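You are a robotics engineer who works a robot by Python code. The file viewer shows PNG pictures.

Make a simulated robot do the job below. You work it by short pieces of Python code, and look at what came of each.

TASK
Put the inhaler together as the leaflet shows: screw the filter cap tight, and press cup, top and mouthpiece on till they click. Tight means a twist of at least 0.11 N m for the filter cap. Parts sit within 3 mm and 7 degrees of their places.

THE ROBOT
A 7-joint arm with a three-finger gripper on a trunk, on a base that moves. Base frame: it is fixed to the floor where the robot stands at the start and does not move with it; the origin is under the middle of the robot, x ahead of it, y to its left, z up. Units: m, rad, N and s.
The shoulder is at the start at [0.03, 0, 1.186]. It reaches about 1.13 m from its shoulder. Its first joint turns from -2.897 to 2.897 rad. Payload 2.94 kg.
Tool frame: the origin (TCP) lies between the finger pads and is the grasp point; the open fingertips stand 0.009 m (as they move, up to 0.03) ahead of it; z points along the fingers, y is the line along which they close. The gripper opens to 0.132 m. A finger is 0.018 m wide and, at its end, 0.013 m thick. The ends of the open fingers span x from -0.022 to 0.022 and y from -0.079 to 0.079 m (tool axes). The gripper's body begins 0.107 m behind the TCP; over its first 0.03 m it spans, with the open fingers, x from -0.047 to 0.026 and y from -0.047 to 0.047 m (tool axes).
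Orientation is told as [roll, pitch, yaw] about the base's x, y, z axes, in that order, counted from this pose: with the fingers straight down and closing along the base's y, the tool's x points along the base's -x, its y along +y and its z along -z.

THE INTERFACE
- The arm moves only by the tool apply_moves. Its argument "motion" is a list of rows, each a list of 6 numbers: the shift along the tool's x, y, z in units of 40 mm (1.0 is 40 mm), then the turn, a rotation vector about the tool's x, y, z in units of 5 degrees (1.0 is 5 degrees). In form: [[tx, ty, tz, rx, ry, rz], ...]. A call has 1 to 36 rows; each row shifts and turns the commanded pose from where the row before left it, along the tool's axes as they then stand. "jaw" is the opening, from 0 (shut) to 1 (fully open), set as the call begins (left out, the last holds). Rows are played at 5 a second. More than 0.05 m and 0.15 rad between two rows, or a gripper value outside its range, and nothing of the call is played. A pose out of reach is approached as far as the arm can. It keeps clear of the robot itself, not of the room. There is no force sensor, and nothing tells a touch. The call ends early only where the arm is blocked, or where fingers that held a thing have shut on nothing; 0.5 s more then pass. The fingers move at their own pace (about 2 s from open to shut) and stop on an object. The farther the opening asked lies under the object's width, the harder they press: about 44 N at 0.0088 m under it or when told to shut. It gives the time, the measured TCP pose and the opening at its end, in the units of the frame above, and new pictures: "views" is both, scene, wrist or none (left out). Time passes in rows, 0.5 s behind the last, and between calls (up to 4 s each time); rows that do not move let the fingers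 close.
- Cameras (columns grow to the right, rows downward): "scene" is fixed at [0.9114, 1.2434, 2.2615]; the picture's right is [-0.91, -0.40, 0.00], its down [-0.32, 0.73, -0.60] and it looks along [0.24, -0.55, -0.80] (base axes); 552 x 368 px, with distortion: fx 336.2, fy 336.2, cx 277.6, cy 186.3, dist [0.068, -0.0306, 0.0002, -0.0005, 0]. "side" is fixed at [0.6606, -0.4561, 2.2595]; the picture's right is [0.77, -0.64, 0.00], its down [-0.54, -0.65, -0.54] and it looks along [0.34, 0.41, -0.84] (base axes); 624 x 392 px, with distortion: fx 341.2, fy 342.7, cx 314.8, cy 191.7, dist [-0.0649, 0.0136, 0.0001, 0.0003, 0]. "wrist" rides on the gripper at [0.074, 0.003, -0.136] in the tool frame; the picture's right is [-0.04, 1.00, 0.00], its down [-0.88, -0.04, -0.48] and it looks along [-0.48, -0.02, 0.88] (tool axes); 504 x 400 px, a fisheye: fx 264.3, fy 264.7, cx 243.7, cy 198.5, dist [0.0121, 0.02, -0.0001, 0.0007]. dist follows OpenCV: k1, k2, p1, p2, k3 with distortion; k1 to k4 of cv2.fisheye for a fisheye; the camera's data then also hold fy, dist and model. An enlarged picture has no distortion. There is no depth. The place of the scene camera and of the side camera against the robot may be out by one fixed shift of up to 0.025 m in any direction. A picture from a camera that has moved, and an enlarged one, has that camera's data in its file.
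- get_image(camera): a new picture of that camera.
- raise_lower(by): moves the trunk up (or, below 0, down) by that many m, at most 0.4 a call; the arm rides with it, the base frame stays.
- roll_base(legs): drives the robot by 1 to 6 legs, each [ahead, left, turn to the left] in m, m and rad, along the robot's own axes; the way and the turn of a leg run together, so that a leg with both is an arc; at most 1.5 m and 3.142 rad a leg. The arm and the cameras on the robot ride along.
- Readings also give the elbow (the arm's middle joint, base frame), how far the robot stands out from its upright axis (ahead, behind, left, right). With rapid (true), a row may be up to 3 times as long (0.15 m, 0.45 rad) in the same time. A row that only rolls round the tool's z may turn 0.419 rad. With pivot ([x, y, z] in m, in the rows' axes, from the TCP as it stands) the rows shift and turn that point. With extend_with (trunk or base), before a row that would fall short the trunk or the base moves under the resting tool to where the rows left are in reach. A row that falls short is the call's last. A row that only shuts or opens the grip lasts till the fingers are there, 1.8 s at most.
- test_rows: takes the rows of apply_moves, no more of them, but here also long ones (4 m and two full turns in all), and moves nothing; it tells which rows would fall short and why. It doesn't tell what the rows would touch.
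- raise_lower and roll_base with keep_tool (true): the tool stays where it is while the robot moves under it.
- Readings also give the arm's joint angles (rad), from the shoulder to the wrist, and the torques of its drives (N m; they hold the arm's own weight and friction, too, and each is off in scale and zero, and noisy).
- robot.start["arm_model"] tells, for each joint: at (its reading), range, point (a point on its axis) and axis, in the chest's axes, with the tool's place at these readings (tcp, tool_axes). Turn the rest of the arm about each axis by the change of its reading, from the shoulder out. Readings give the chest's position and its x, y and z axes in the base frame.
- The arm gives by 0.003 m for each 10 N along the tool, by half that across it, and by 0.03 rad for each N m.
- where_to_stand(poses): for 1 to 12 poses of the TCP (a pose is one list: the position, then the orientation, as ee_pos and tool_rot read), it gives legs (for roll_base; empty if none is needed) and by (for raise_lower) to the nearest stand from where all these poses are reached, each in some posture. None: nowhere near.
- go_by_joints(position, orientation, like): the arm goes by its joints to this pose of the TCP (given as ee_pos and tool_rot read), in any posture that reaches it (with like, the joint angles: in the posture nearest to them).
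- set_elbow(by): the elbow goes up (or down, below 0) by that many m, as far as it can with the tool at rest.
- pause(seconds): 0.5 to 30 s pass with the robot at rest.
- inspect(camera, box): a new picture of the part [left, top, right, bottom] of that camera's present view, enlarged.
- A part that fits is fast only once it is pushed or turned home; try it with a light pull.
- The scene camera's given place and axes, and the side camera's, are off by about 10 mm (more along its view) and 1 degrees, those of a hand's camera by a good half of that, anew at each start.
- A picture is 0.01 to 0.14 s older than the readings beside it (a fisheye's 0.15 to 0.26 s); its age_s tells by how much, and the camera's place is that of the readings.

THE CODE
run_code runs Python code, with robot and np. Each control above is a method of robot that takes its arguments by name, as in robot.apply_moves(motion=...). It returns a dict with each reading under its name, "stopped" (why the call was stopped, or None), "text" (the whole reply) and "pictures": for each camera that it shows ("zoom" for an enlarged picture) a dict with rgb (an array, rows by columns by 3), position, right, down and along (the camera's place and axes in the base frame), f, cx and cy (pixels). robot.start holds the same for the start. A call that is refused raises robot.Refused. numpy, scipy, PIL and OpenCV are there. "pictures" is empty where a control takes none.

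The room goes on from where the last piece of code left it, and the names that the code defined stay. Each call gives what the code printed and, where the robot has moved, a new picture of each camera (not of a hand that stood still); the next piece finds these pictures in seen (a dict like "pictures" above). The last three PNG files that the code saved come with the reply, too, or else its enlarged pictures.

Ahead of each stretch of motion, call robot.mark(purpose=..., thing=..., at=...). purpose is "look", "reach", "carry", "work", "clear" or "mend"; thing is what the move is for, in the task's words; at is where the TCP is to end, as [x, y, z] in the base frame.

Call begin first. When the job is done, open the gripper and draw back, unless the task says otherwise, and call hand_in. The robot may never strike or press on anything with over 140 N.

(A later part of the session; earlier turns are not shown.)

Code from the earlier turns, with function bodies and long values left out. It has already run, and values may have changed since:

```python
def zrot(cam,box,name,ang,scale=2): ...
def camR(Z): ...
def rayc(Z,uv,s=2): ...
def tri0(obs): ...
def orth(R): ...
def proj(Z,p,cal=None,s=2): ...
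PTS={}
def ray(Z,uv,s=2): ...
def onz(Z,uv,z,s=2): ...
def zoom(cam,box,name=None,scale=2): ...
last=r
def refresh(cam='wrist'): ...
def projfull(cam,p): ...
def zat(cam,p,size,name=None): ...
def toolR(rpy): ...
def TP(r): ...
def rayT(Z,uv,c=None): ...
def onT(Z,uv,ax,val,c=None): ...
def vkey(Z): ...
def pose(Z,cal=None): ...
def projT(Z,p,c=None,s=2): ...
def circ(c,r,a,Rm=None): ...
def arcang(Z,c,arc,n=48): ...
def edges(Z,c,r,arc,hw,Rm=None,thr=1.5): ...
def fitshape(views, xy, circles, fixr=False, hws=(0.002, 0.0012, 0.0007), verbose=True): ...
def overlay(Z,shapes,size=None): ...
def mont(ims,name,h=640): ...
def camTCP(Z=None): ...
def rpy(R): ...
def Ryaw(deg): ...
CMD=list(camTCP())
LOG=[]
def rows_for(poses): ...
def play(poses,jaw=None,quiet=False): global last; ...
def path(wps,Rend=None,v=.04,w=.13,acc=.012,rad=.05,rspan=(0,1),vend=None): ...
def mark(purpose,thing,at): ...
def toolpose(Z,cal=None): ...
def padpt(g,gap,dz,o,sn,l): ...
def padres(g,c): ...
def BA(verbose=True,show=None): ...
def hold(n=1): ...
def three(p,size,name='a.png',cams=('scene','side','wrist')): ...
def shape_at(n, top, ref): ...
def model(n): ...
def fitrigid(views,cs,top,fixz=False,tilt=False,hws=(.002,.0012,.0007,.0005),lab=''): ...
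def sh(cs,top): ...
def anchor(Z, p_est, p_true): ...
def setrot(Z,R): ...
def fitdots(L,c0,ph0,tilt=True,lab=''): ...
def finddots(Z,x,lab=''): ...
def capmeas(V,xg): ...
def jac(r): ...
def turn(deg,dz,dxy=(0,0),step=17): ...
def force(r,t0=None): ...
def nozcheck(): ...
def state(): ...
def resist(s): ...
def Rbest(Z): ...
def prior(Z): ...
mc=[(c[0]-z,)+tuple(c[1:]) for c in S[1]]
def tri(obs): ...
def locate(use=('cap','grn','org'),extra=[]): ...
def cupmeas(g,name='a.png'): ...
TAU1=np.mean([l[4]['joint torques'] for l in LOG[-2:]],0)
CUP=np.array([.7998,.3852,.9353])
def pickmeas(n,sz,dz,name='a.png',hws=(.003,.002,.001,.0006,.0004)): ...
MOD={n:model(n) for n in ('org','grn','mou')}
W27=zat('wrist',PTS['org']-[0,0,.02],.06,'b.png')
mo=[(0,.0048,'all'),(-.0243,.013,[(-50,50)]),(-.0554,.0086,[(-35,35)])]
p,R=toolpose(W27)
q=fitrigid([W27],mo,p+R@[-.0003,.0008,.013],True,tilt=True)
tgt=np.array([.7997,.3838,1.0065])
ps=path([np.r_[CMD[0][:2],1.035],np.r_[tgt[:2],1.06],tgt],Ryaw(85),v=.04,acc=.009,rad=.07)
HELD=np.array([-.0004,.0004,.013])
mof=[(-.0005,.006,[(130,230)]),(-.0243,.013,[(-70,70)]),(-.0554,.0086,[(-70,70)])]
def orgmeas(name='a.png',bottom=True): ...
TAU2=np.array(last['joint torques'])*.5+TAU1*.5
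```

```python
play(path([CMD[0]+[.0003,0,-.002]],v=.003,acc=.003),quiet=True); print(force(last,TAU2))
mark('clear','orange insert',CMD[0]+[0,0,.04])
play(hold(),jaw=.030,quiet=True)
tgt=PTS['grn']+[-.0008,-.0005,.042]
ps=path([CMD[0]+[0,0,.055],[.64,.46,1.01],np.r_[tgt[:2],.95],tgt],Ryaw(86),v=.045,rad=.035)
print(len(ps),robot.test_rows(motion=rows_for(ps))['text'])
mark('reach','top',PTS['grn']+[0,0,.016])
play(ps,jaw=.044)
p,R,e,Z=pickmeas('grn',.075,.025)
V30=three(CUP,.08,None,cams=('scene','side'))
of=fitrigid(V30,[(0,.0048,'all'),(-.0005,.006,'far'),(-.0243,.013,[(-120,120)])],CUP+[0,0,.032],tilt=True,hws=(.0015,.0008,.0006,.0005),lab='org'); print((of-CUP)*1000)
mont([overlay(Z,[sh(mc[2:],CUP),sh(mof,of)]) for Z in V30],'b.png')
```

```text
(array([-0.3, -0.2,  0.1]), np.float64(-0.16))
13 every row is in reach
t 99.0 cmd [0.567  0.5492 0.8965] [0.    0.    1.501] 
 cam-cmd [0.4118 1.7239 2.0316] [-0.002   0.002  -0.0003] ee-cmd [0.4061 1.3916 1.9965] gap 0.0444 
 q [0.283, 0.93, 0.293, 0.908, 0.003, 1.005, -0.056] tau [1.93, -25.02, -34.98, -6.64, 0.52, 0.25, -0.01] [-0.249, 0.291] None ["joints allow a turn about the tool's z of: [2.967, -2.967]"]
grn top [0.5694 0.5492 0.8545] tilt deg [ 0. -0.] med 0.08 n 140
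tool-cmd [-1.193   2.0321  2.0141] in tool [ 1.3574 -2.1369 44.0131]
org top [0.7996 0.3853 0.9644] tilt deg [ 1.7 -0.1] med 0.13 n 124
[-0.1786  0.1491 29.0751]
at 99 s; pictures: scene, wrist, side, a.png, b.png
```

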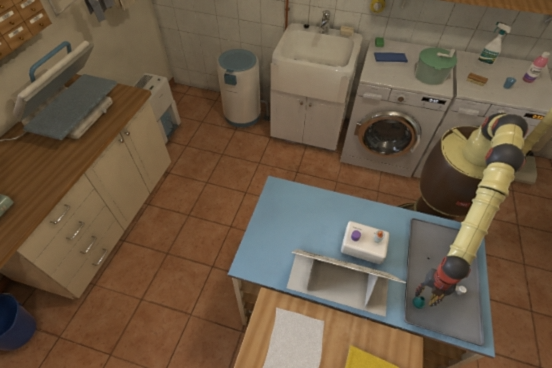

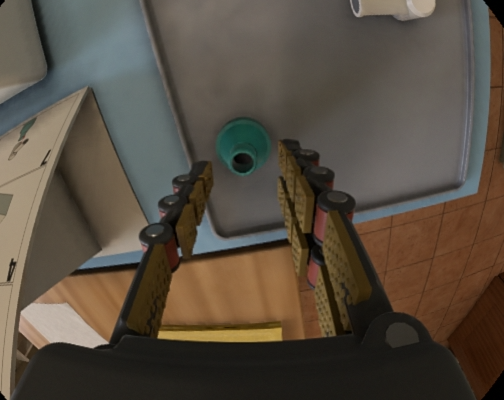

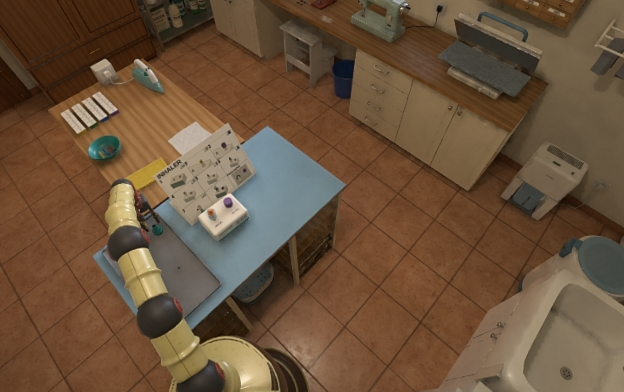

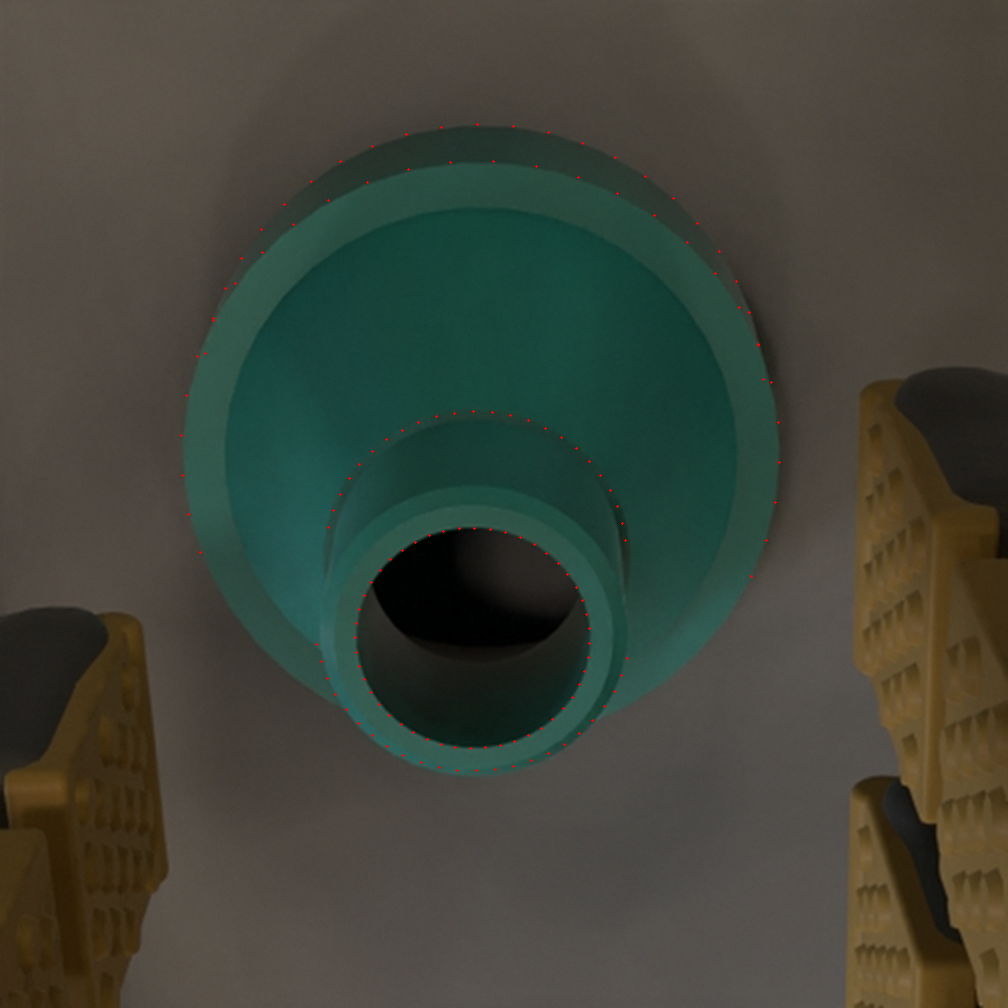

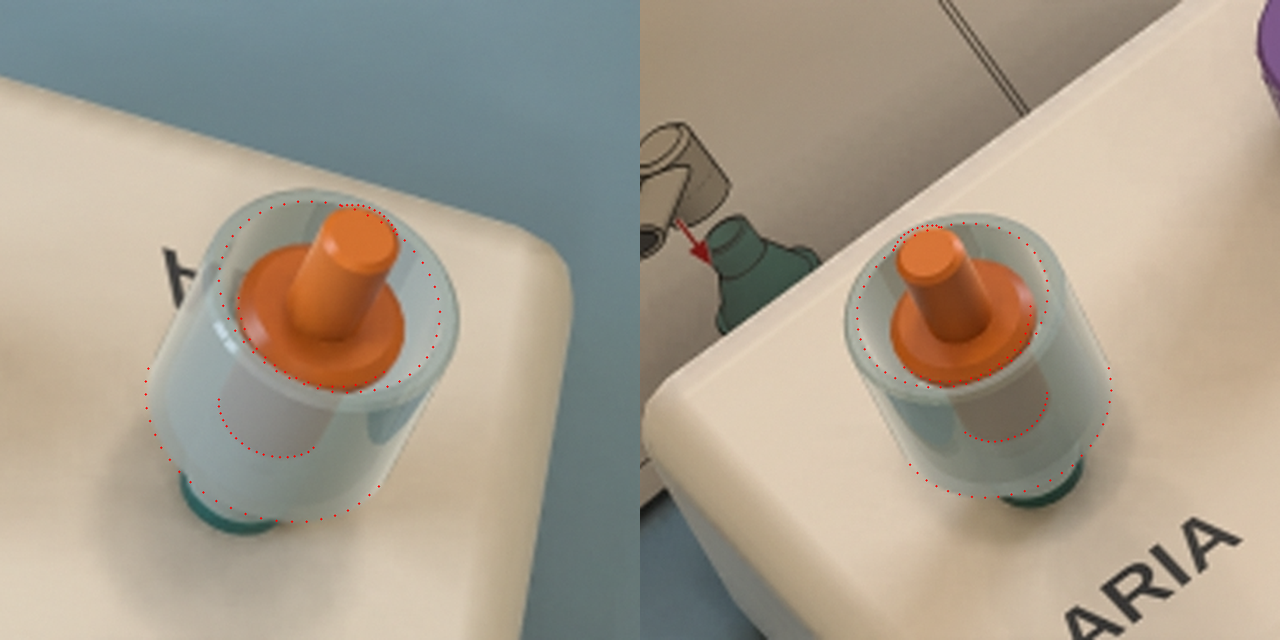

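```python
d=np.array([.0014,-.0015,-.028])
play(path([CMD[0]+d],v=.012,acc=.008),jaw=.034,quiet=True)
p,R,e,Z=pickmeas('grn',.075,.025)
c=R@((e-[-.4,.3,16])/1000); c=np.clip(c,-.002,.002)*.8; print(c)
play([(CMD[0]+c,CMD[1])]*3,jaw=.011)
refresh(); W31=zat('wrist',PTS['grn']-[0,0,.025],.075,'b.png'); prior(W31)
mg=MOD['grn']; print(mg)
mgw=[mg[0],(mg[3][0],mg[3][1],[(-50,50)]),(mg[4][0],mg[4][1],[(-45,45)])]
p,R=toolpose(W31); q=fitrigid([W31],mgw,p+R@[-.0004,.0003,.016],False,tilt=True,hws=(.001,.0006,.0004)); print(R.T@(q-p)*1000)
```

```text
grn top [0.5682 0.5487 0.8545] tilt deg [ 0. -0.] med 0.12 n 109
tool-cmd [0.0968 1.9581 1.332 ] in tool [-0.0257  0.6819 15.3327]
[-0.0003 -0.0003  0.0005]
t 101.7 cmd [0.5681 0.5474 0.869 ] [0.    0.    1.501] 
 cam-cmd [1.6968 0.3044 3.4373] [-0.0028  0.0025  0.0006] ee-cmd [1.4312 1.1678 2.9617] gap 0.0203 
 q [0.284, 0.956, 0.305, 0.902, 0.003, 0.972, -0.059] tau [1.55, -25.26, -34.0, -7.14, 0.34, 0.33, -0.06] [-0.249, 0.291] None ["joints allow a turn about the tool's z of: [2.967, -2.967]"]
[(np.float64(0.00028358887115398357), np.float64(0.007936355452549261), 'all'), (np.float64(-0.002613167987361109), np.float64(0.010901920451118536), 'far'), (np.float64(-0.016105187936128695), np.float64(0.010962751127311808), 'near'), (np.float64(-0.03791876023561258), np.float64(0.023868123017451892), [(-110, 110)]), (np.float64(-0.052208593493733635), np.float64(0.02374600954653648), 'near')]
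 top [0.5696 0.5503 0.8551] tilt deg [0.1 0.2] med 0.02 n 71
[-2.1717  0.1314 17.0975]
at 102 s; pictures: scene, wrist, side, a.png, b.png
```

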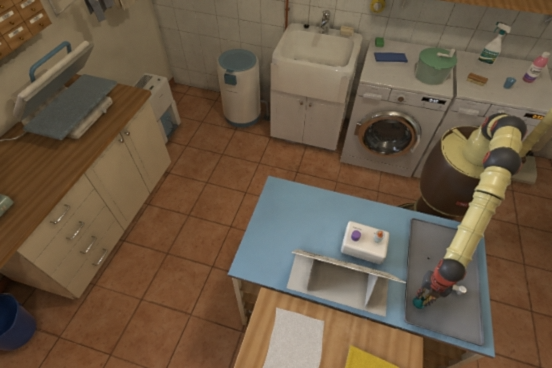

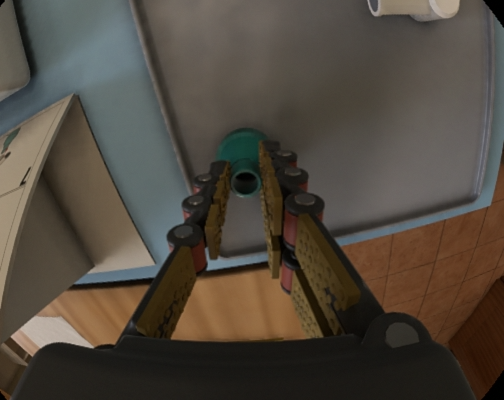

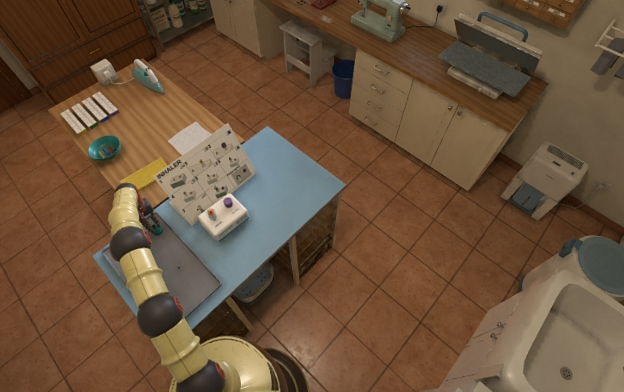

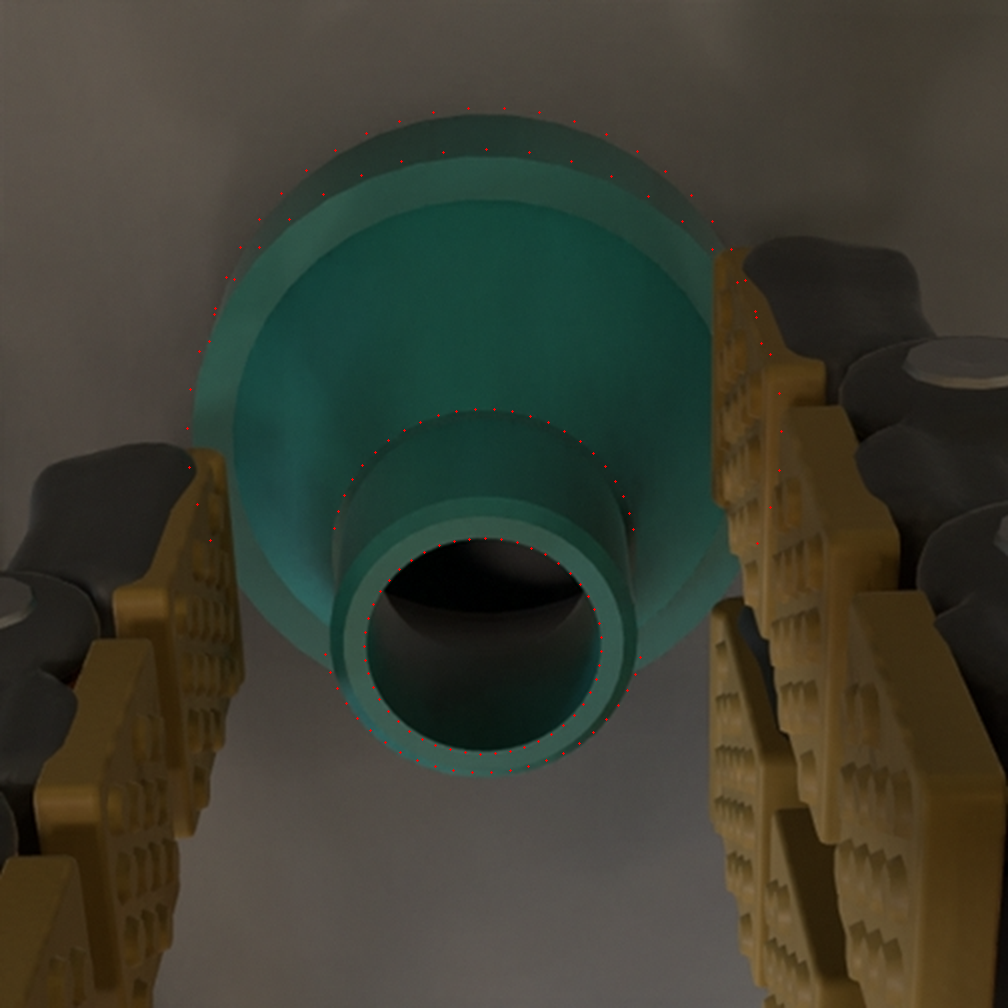

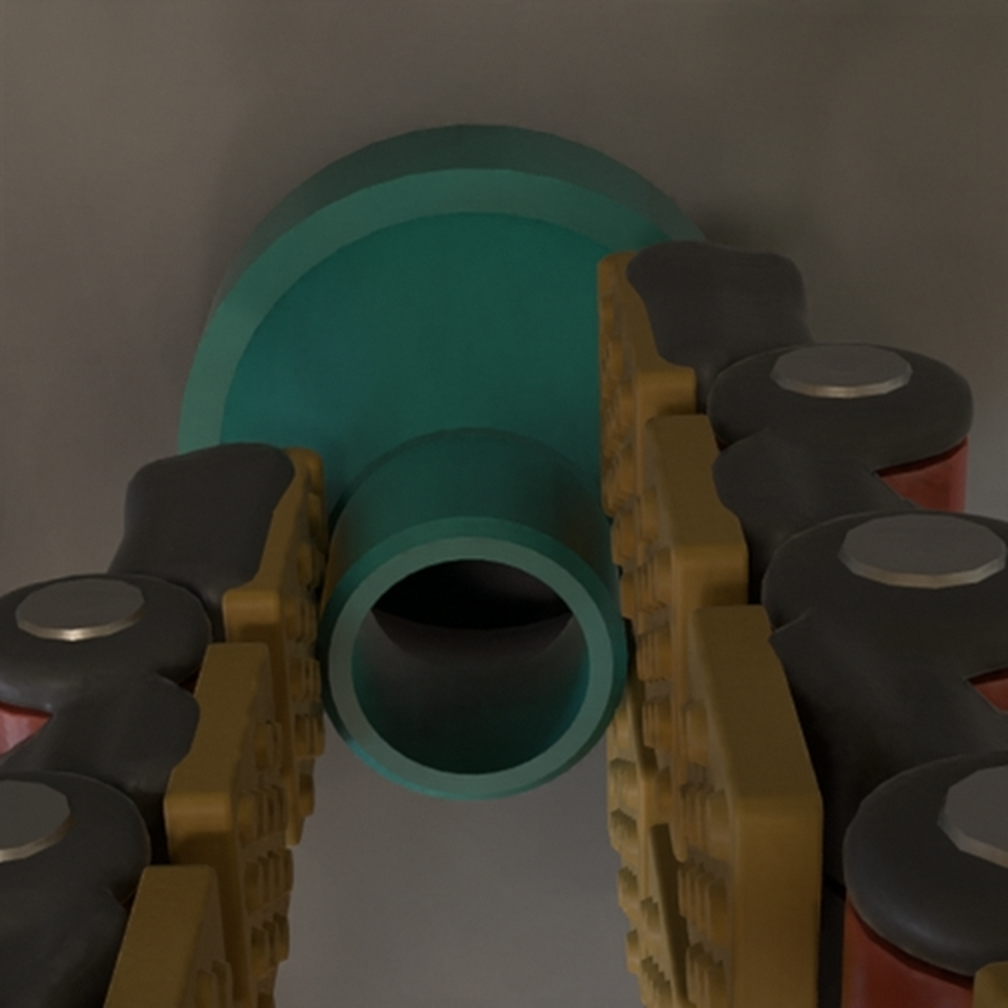

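```python
tgt=np.array([.7988,.3820,1.0175])
ps=path([np.r_[CMD[0][:2],.99],[.64,.455,1.07],np.r_[tgt[:2],1.075],tgt],Ryaw(85),v=.04,acc=.009,rad=.04)
print(len(ps),robot.test_rows(motion=rows_for(ps))['text']); print(np.array([q for q,_ in ps[-7:]]))
mark('carry','top',[.7997,.383,1.005])
play(ps)
HELD=np.array([-.0022,.0001,.0171])
mgf=[mg[0],(mg[3][0],mg[3][1],[(-80,80)]),(mg[4][0],mg[4][1],[(-80,80)])]
def grnmeas(name='a.png'):
    refresh(); p,R=locate(use=('cap',)); g=p+R@HELD; V=three(g-[0,0,.04],.1,None)
    ow=fitrigid(V[2:],mgw,g,False,tilt=True,hws=(.0015,.001,.0006,.0004),lab='top w'); print((ow-CUP)*1000,'in tool',R.T@(ow-p)*1000)
    of=fitrigid(V[:2],mgf,ow,tilt=True,hws=(.002,.001,.0006,.0005),lab='top fixed'); print((of-CUP)*1000)
    mont([overlay(Z,[sh(mc[3:],CUP),sh(mgf,of)]) for Z in V],name); return of,V
of,V32=grnmeas()
```

```text
17 every row is in reach
[[0.7097 0.423  1.0722]
 [0.7438 0.4073 1.0733]
 [0.7777 0.3917 1.0727]
 [0.7976 0.3825 1.0553]
 [0.7988 0.382  1.0344]
 [0.7988 0.382  1.0217]
 [0.7988 0.382  1.0175]]
t 105.4 cmd [0.7988 0.382  1.0175] [0.     0.     1.4835] 
 cam-cmd [ 0.6945 -0.0046  1.6769] [-0.0034 -0.003   0.0008] ee-cmd [0.3 1.9 1.9] gap 0.0203 
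 q [0.651, 0.536, 0.374, 1.236, -0.003, 0.99, -0.407] tau [1.54, -21.46, -33.38, -7.46, 0.28, 0.28, -0.14] [-0.249, 0.291] None ["joints allow a turn about the tool's z of: [3.316, -2.618]"]
locate 1 res [ 0.2  0.5  0.3  0.2 -0.1  0.1 -0.   0.2] 
 tool-cmd [0.788  1.6629 2.1963] [-0.0023  0.0013  1.4844]
top w top [0.7997 0.3858 1.0026] tilt deg [0.2 0. ] med 0.03 n 65
[-0.0931  0.5527 67.2801] in tool [-2.1141  0.1013 17.1133]
top fixed top [0.7987 0.3846 1.0033] tilt deg [ 0.6 -0. ] med 0.08 n 148
[-1.1361 -0.5701 67.9834]
at 105 s; pictures: scene, wrist, side, a.png
```

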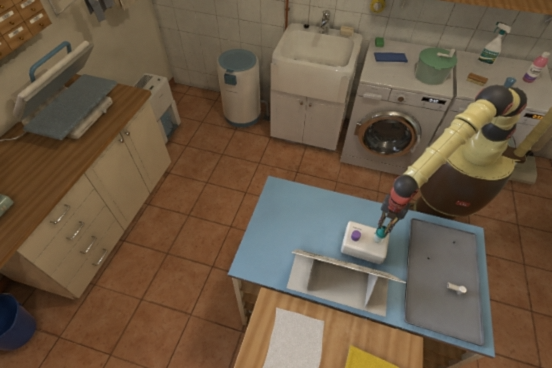

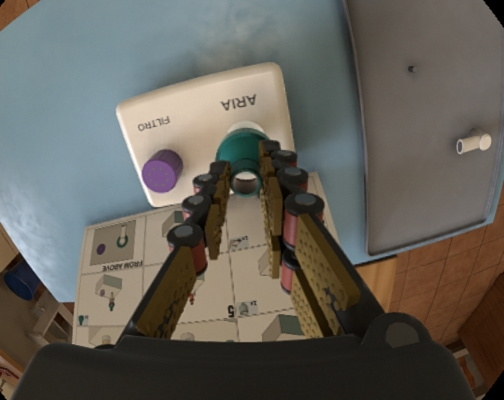

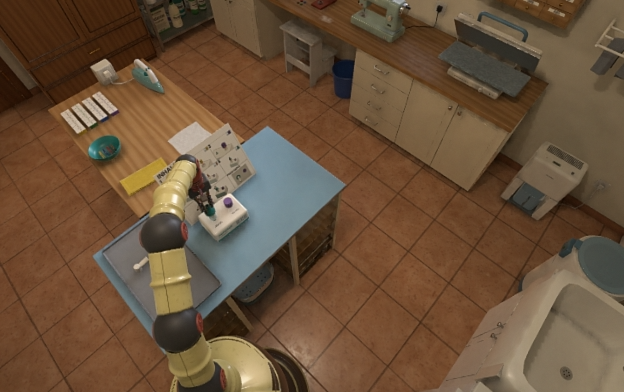

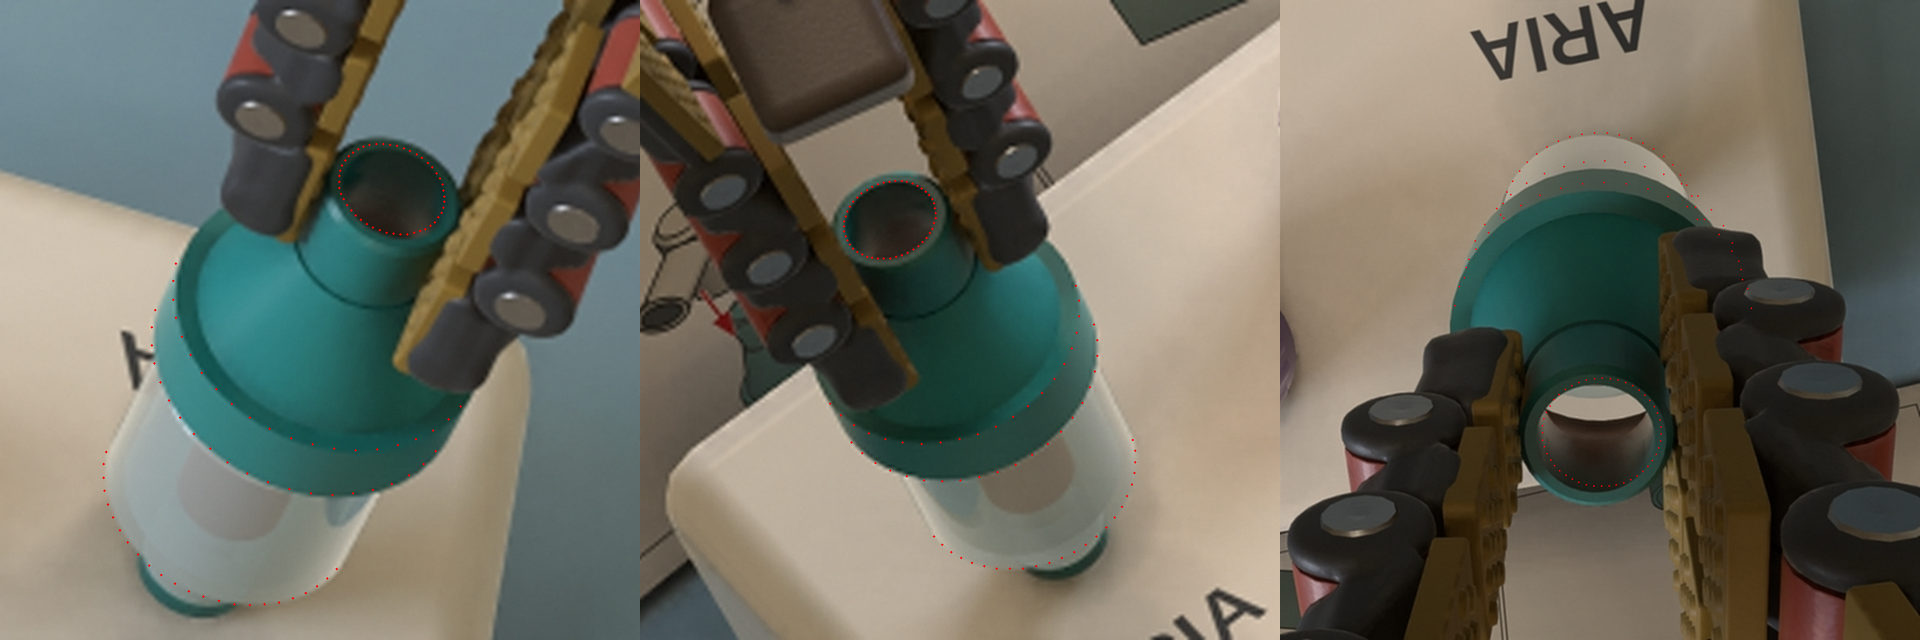

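```python
TAU3=np.mean([LOG[-1][4]['joint torques'],[1.69,-21.38,-32.11,-7.25,0.35,0.27,0.01],TAU1],0)
mark('work','top',[.7997,.383,1.003])
play(path([CMD[0]+[.0010,0,-.003],CMD[0]+[.0010,0,-.015]],v=.004,acc=.003,rad=.001)); print(force(last,TAU3))
of,V33=grnmeas()
```

```text
t 107.0 cmd [0.7998 0.382  1.0025] [0.     0.     1.4835] 
 cam-cmd [-0.221  -0.5782  2.2154] [-0.0025 -0.0002  0.0012] ee-cmd [1.8 2.4 1.1] gap 0.0203 
 q [0.654, 0.565, 0.349, 1.26, -0.002, 0.962, -0.41] tau [2.45, -20.6, -32.53, -6.88, 0.44, 0.35, -0.16] [-0.249, 0.291] None ["joints allow a turn about the tool's z of: [3.316, -2.443]"]
(array([ 0. , -0.2, -1. ]), np.float64(-0.11))
locate 1 res [ 0.1  0.6  0.3  0.2 -0.1  0.1 -0.   0.2] 
 tool-cmd [0.9475 1.6848 2.058 ] [-0.0006  0.0011  1.4846]
top w top [0.8008 0.3859 0.9874] tilt deg [0.2 0.1] med 0.03 n 67
[ 1.0019  0.6521 52.0966] in tool [-2.1821  0.1426 17.159 ]
top fixed top [0.8002 0.3847 0.9889] tilt deg [0.6 0.1] med 0.11 n 151
[ 0.4178 -0.5396 53.6369]
at 107 s; pictures: scene, wrist, side, a.png
```

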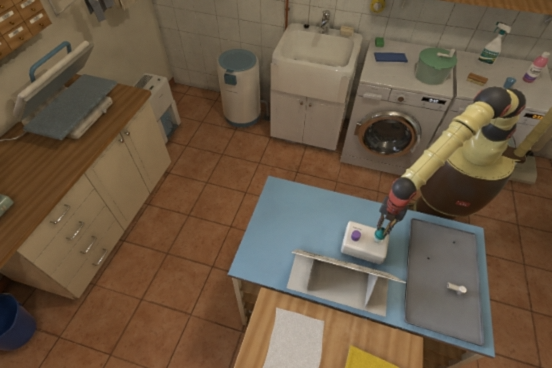

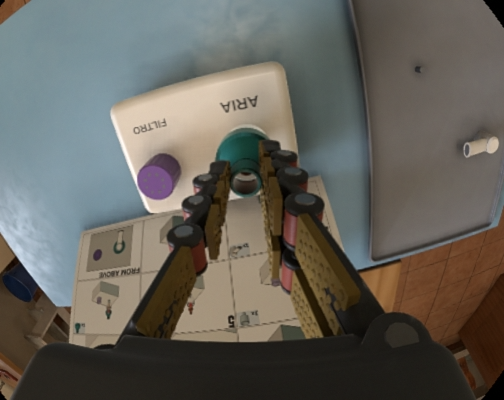

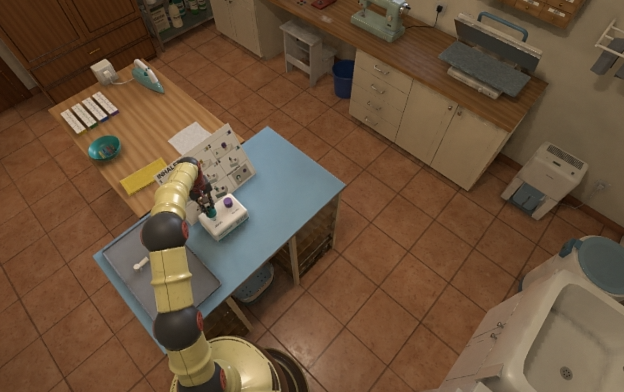

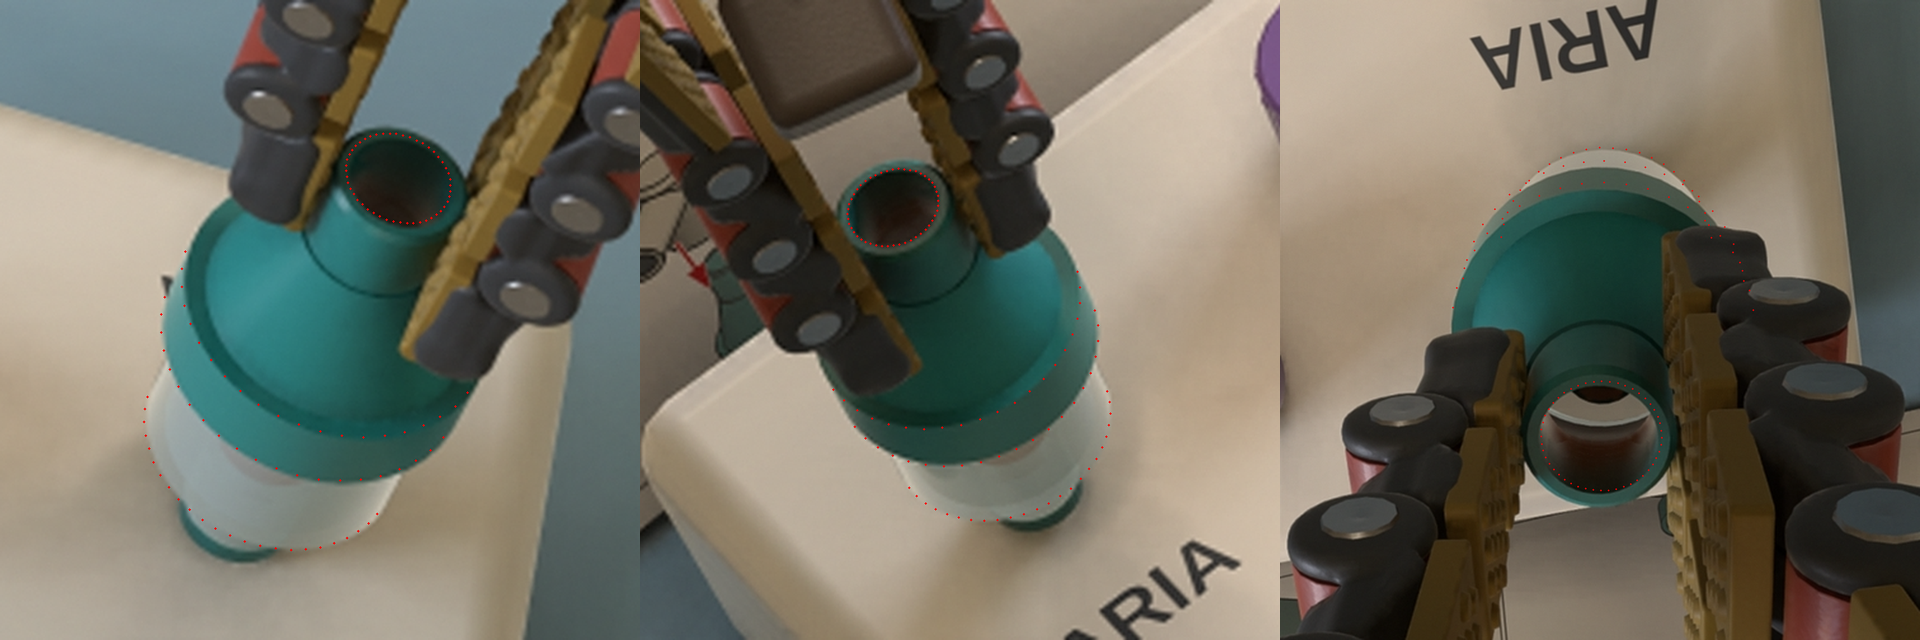

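```python
play(path([CMD[0]+[0,0,-.008]],v=.002,acc=.002)); print(force(last,TAU3))
of,V34=grnmeas()
```

```text
t 108.4 cmd [0.7998 0.382  0.9945] [0.     0.     1.4835] 
 cam-cmd [1.4888 0.6962 8.0638] [-0.0006 -0.0006  0.0018] ee-cmd [0.1 2.2 9.2] gap 0.0203 
 q [0.654, 0.576, 0.349, 1.251, 0.0, 0.963, -0.412] tau [1.88, -15.0, -24.39, -5.43, -0.07, -0.64, -0.07] [-0.249, 0.291] None ["joints allow a turn about the tool's z of: [3.316, -2.443]"]
(array([  3. ,   2.5, -12.1]), np.float64(-0.02))
locate 1 res [-0.1  0.2  0.   0.1  0.   0.1  0.   0. ] 
 tool-cmd [0.6142 1.7111 8.6682] [-0.0005  0.0001  1.4847]
top w top [0.8005 0.3859 0.9859] tilt deg [0.  0.1] med 0.04 n 67
[ 0.6548  0.7452 50.635 ] in tool [-2.2302  0.1597 17.233 ]
top fixed top [0.7999 0.3849 0.9876] tilt deg [0.4 0.2] med 0.11 n 158
[ 0.1365 -0.3357 52.2682]
at 108 s; pictures: scene, wrist, side, a.png
```

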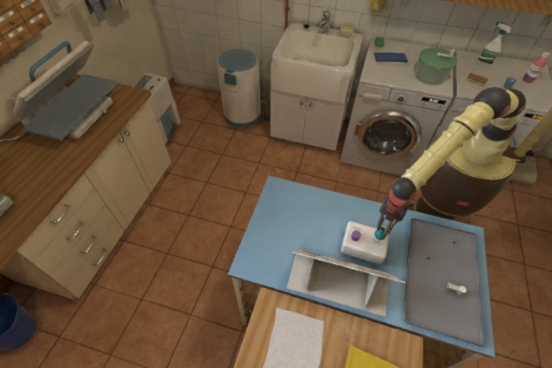

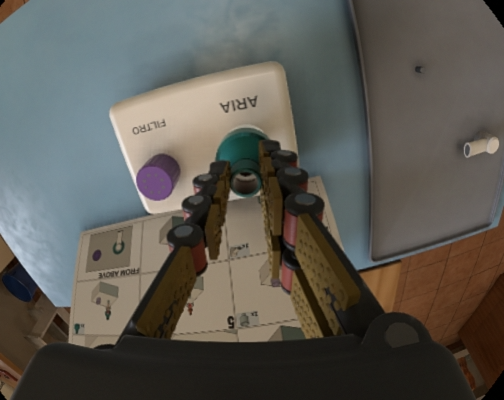

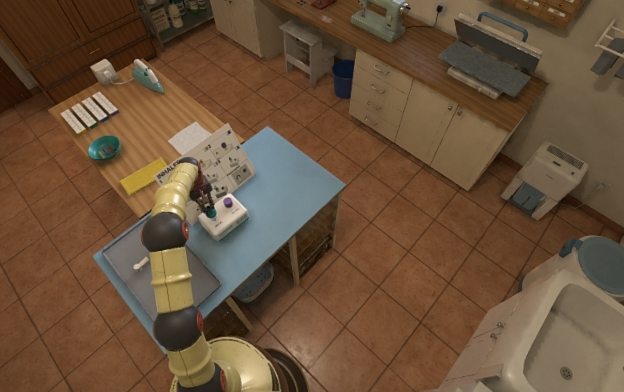

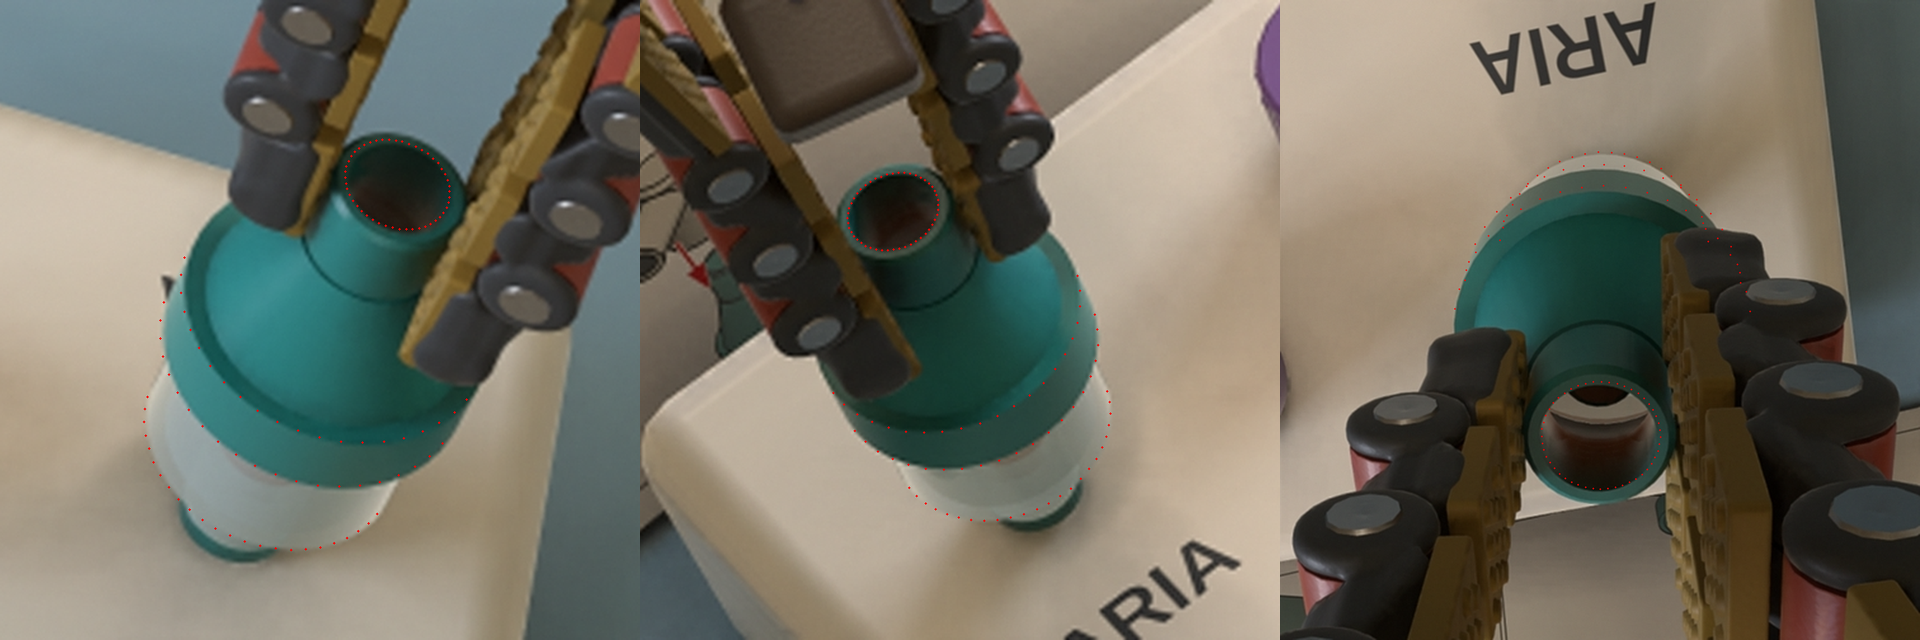

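```python
play(path([CMD[0]+[-.0006,-.0006,-.004]],v=.002,acc=.002)); print(force(last,TAU3))
of,V34=grnmeas()
play(path([np.array([.7995,.3820,1.0042])],v=.005,acc=.004)); print(force(last,TAU3))
of,V35=grnmeas('b.png')
```

```text
t 109.3 cmd [0.7992 0.3814 0.9905] [0.     0.     1.4835] 
 cam-cmd [ 1.6527  1.1606 12.6796] [ 0.002  -0.0033  0.0031] ee-cmd [ 0.6  3.  12.9] gap 0.0203 
 q [0.653, 0.576, 0.349, 1.251, -0.002, 0.96, -0.41] tau [1.52, -12.98, -19.95, -4.25, 0.42, -0.52, -0.14] [-0.249, 0.291] None ["joints allow a turn about the tool's z of: [3.316, -2.443]"]
(array([  1.3,   3. , -16.2]), np.float64(-0.09))
locate 1 res [-0.1  0.2  0.   0.1  0.   0.   0.   0. ] 
 tool-cmd [ 1.01    2.3063 12.8376] [-0.0023 -0.0022  1.4851]
top w top [0.8003 0.3859 0.9862] tilt deg [-0.1  0.1] med 0.03 n 62
[ 0.5394  0.7378 50.8746] in tool [-2.1965  0.1015 17.1677]
top fixed top [0.7998 0.385  0.9875] tilt deg [ 0.3 -0.1] med 0.1 n 150
[ 0.0382 -0.1975 52.2316]
t 110.3 cmd [0.7995 0.382  1.0042] [0.     0.     1.4835] 
 cam-cmd [ 1.8248  0.3094 -0.9203] [-0.0018 -0.0015  0.0003] ee-cmd [ 0.3  2.4 -1. ] gap 0.0203 
 q [0.654, 0.564, 0.353, 1.262, -0.002, 0.958, -0.41] tau [1.48, -22.98, -36.02, -7.56, 0.4, 0.71, -0.07] [-0.249, 0.291] None ["joints allow a turn about the tool's z of: [3.316, -2.443]"]
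(array([-0.9, -1.3,  3.7]), np.float64(-0.02))
locate 1 res [-0.4  0.4 -0.   0.1  0.1  0.1  0.1  0.1] 
 tool-cmd [ 0.5394  1.8426 -0.976 ] [-0.002   0.0007  1.4847]
top w top [0.8001 0.3857 0.9864] tilt deg [0.  0.1] med 0.05 n 65
[ 0.2776  0.478  51.0927] in tool [-1.8437  0.153  16.8298]
top fixed top [0.7998 0.3846 0.9876] tilt deg [ 0.6 -0. ] med 0.09 n 152
[ 0.0446 -0.5707 52.3189]
at 110 s; pictures: scene, wrist, side, a.png, b.png
```

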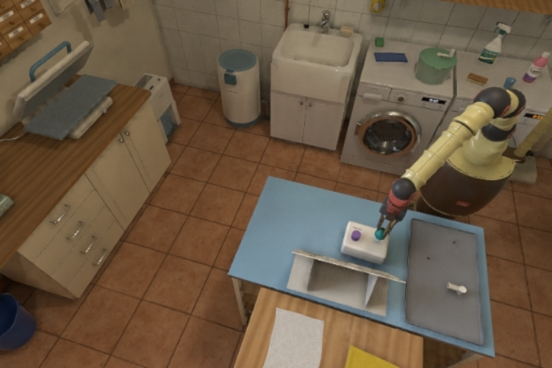

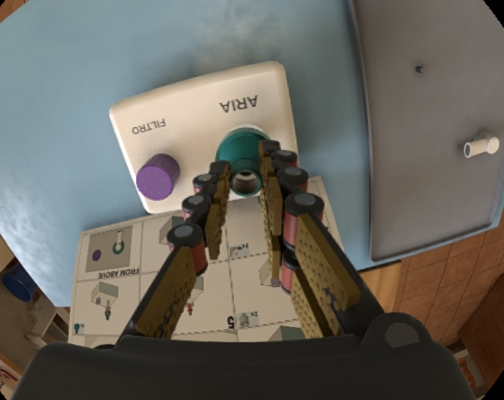

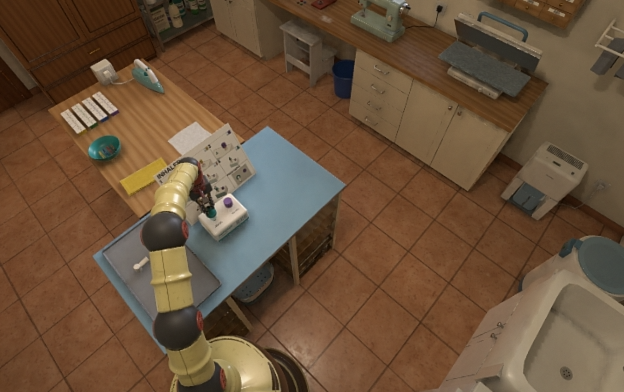

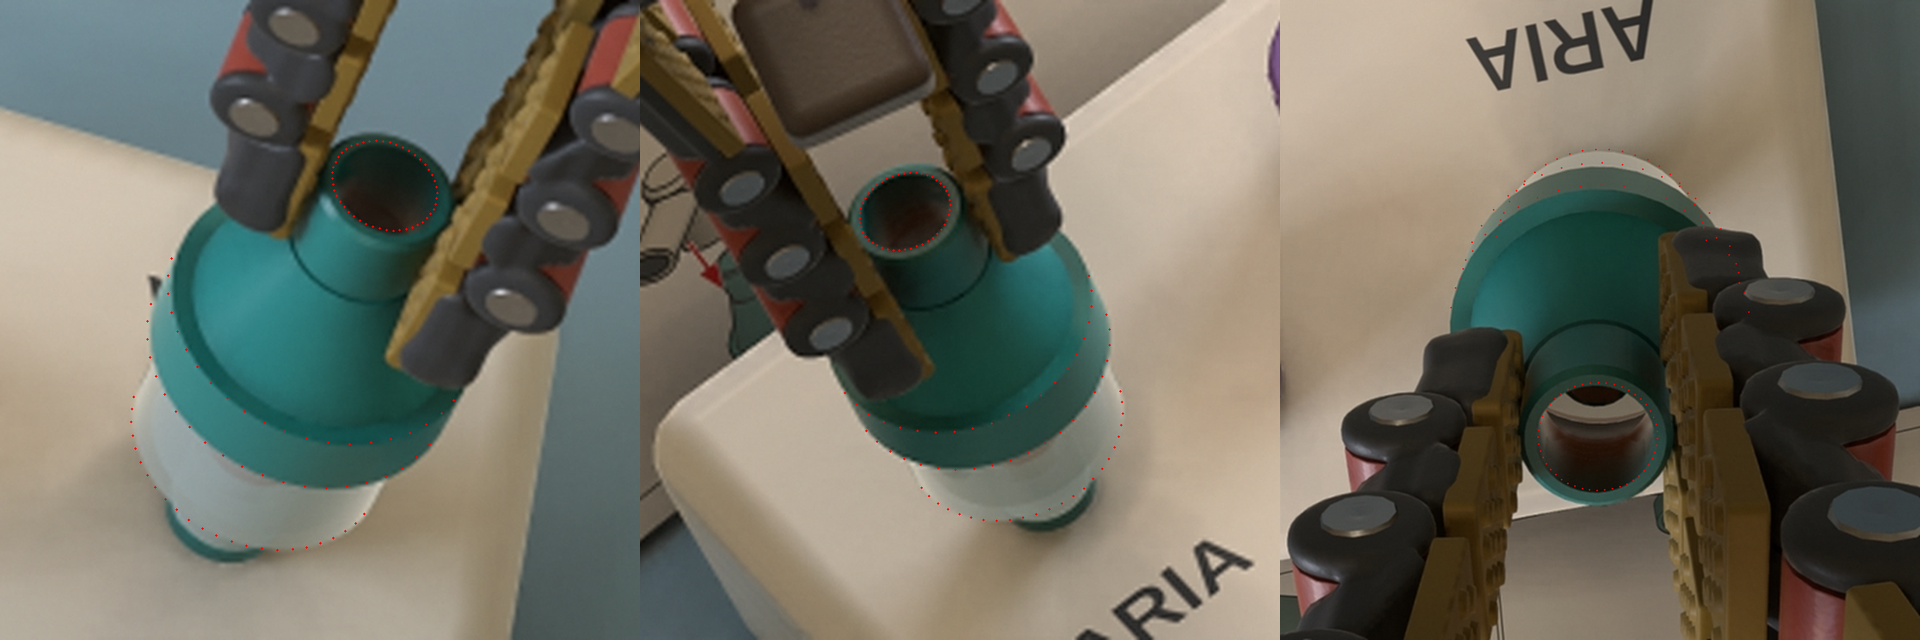

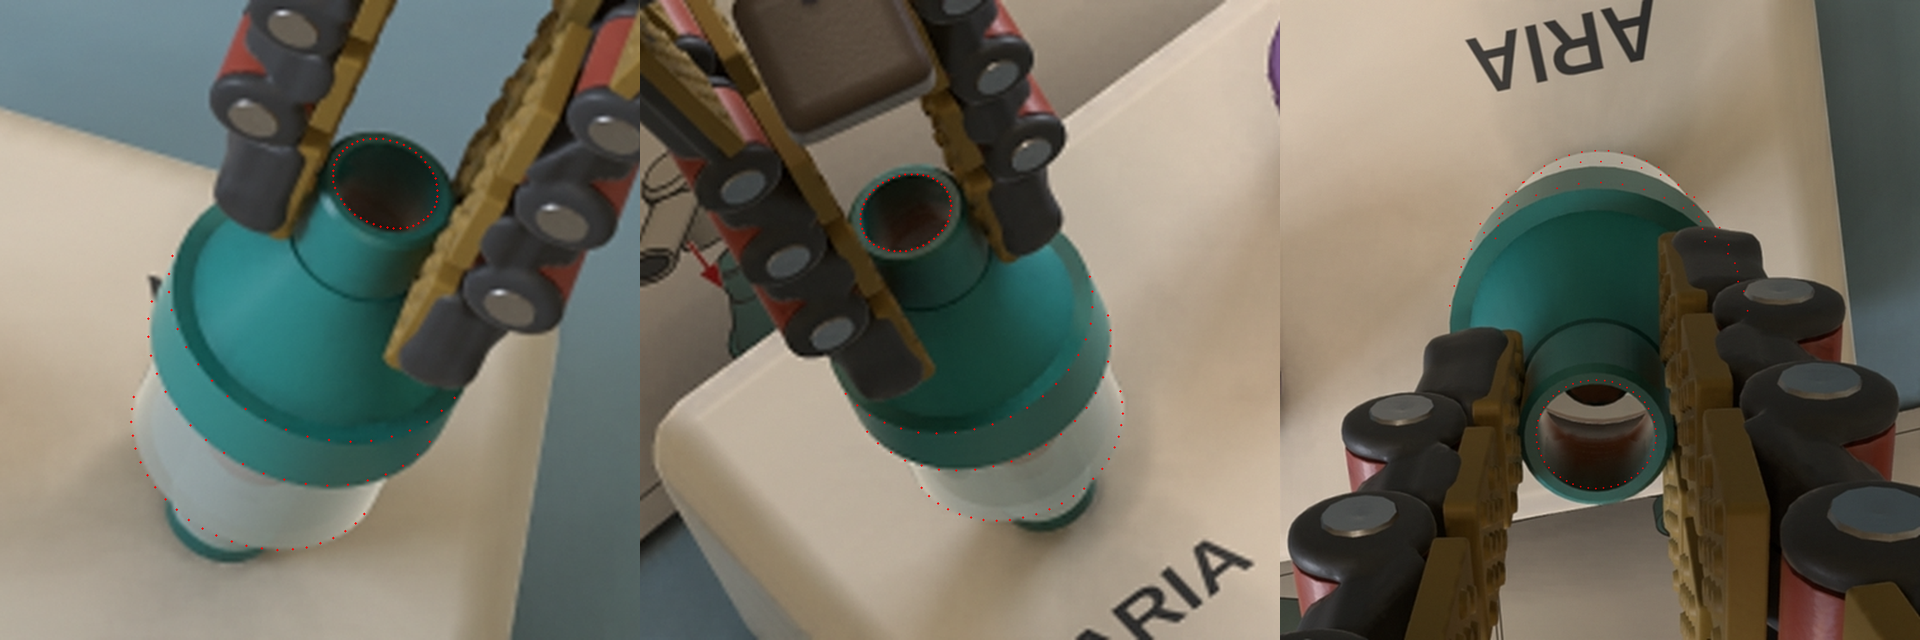

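```python
TOP=np.array([.7998,.3851,.9874])
mark('clear','top',CMD[0]+[0,0,.04])
play(hold(),jaw=.038,quiet=True)
tgt=PTS['mou']+[0,-.0005,.042]
ps=path([CMD[0]+[0,0,.055],np.r_[tgt[:2],.99],tgt],Ryaw(187.3),v=.04,w=.14,rad=.035,rspan=(.06,.92))
print(len(ps),robot.test_rows(motion=rows_for(ps))['text'])
mark('reach','mouthpiece',PTS['mou']+[0,0,.006])
play(ps,jaw=.052)
MOD['mou']=[(0,.0112,'all'),(-.003,.014,[(50,130),(230,310)])]
p,R,e,Z36=pickmeas('mou',.13,.0)
V37=three((PTS['sock']+PTS['noz'])/2+[0,-.01,0],.22,None,cams=('scene','side'))
overlay(V37[0],[]).save('b.png'); overlay(V37[1],[]).save('c.png')
```

```text
19 every row is in reach
t 116.0 cmd [0.4166 0.4289 0.8812] [ 0.      0.     -3.0142] 
 cam-cmd [1.3898 2.0773 3.1796] [ 0.0012 -0.0019  0.0014] ee-cmd [0.408  2.0417 3.1251] gap 0.0521 
 q [0.077, 0.609, 0.476, 1.325, 0.0, 0.724, -1.618] tau [1.8, -20.96, -31.51, -5.52, 0.47, 0.36, -0.14] [-0.249, 0.291] None ["joints allow a turn about the tool's z of: [4.538, -1.396]"]
mou top [0.4195 0.4305 0.8392] tilt deg [ 0. -0.] med 0.13 n 67
tool-cmd [-2.0078  0.9501  3.1524] in tool [ 1.8584  0.7476 45.1548]
at 116 s; pictures: scene, wrist, side, a.png, b.png, c.png
```

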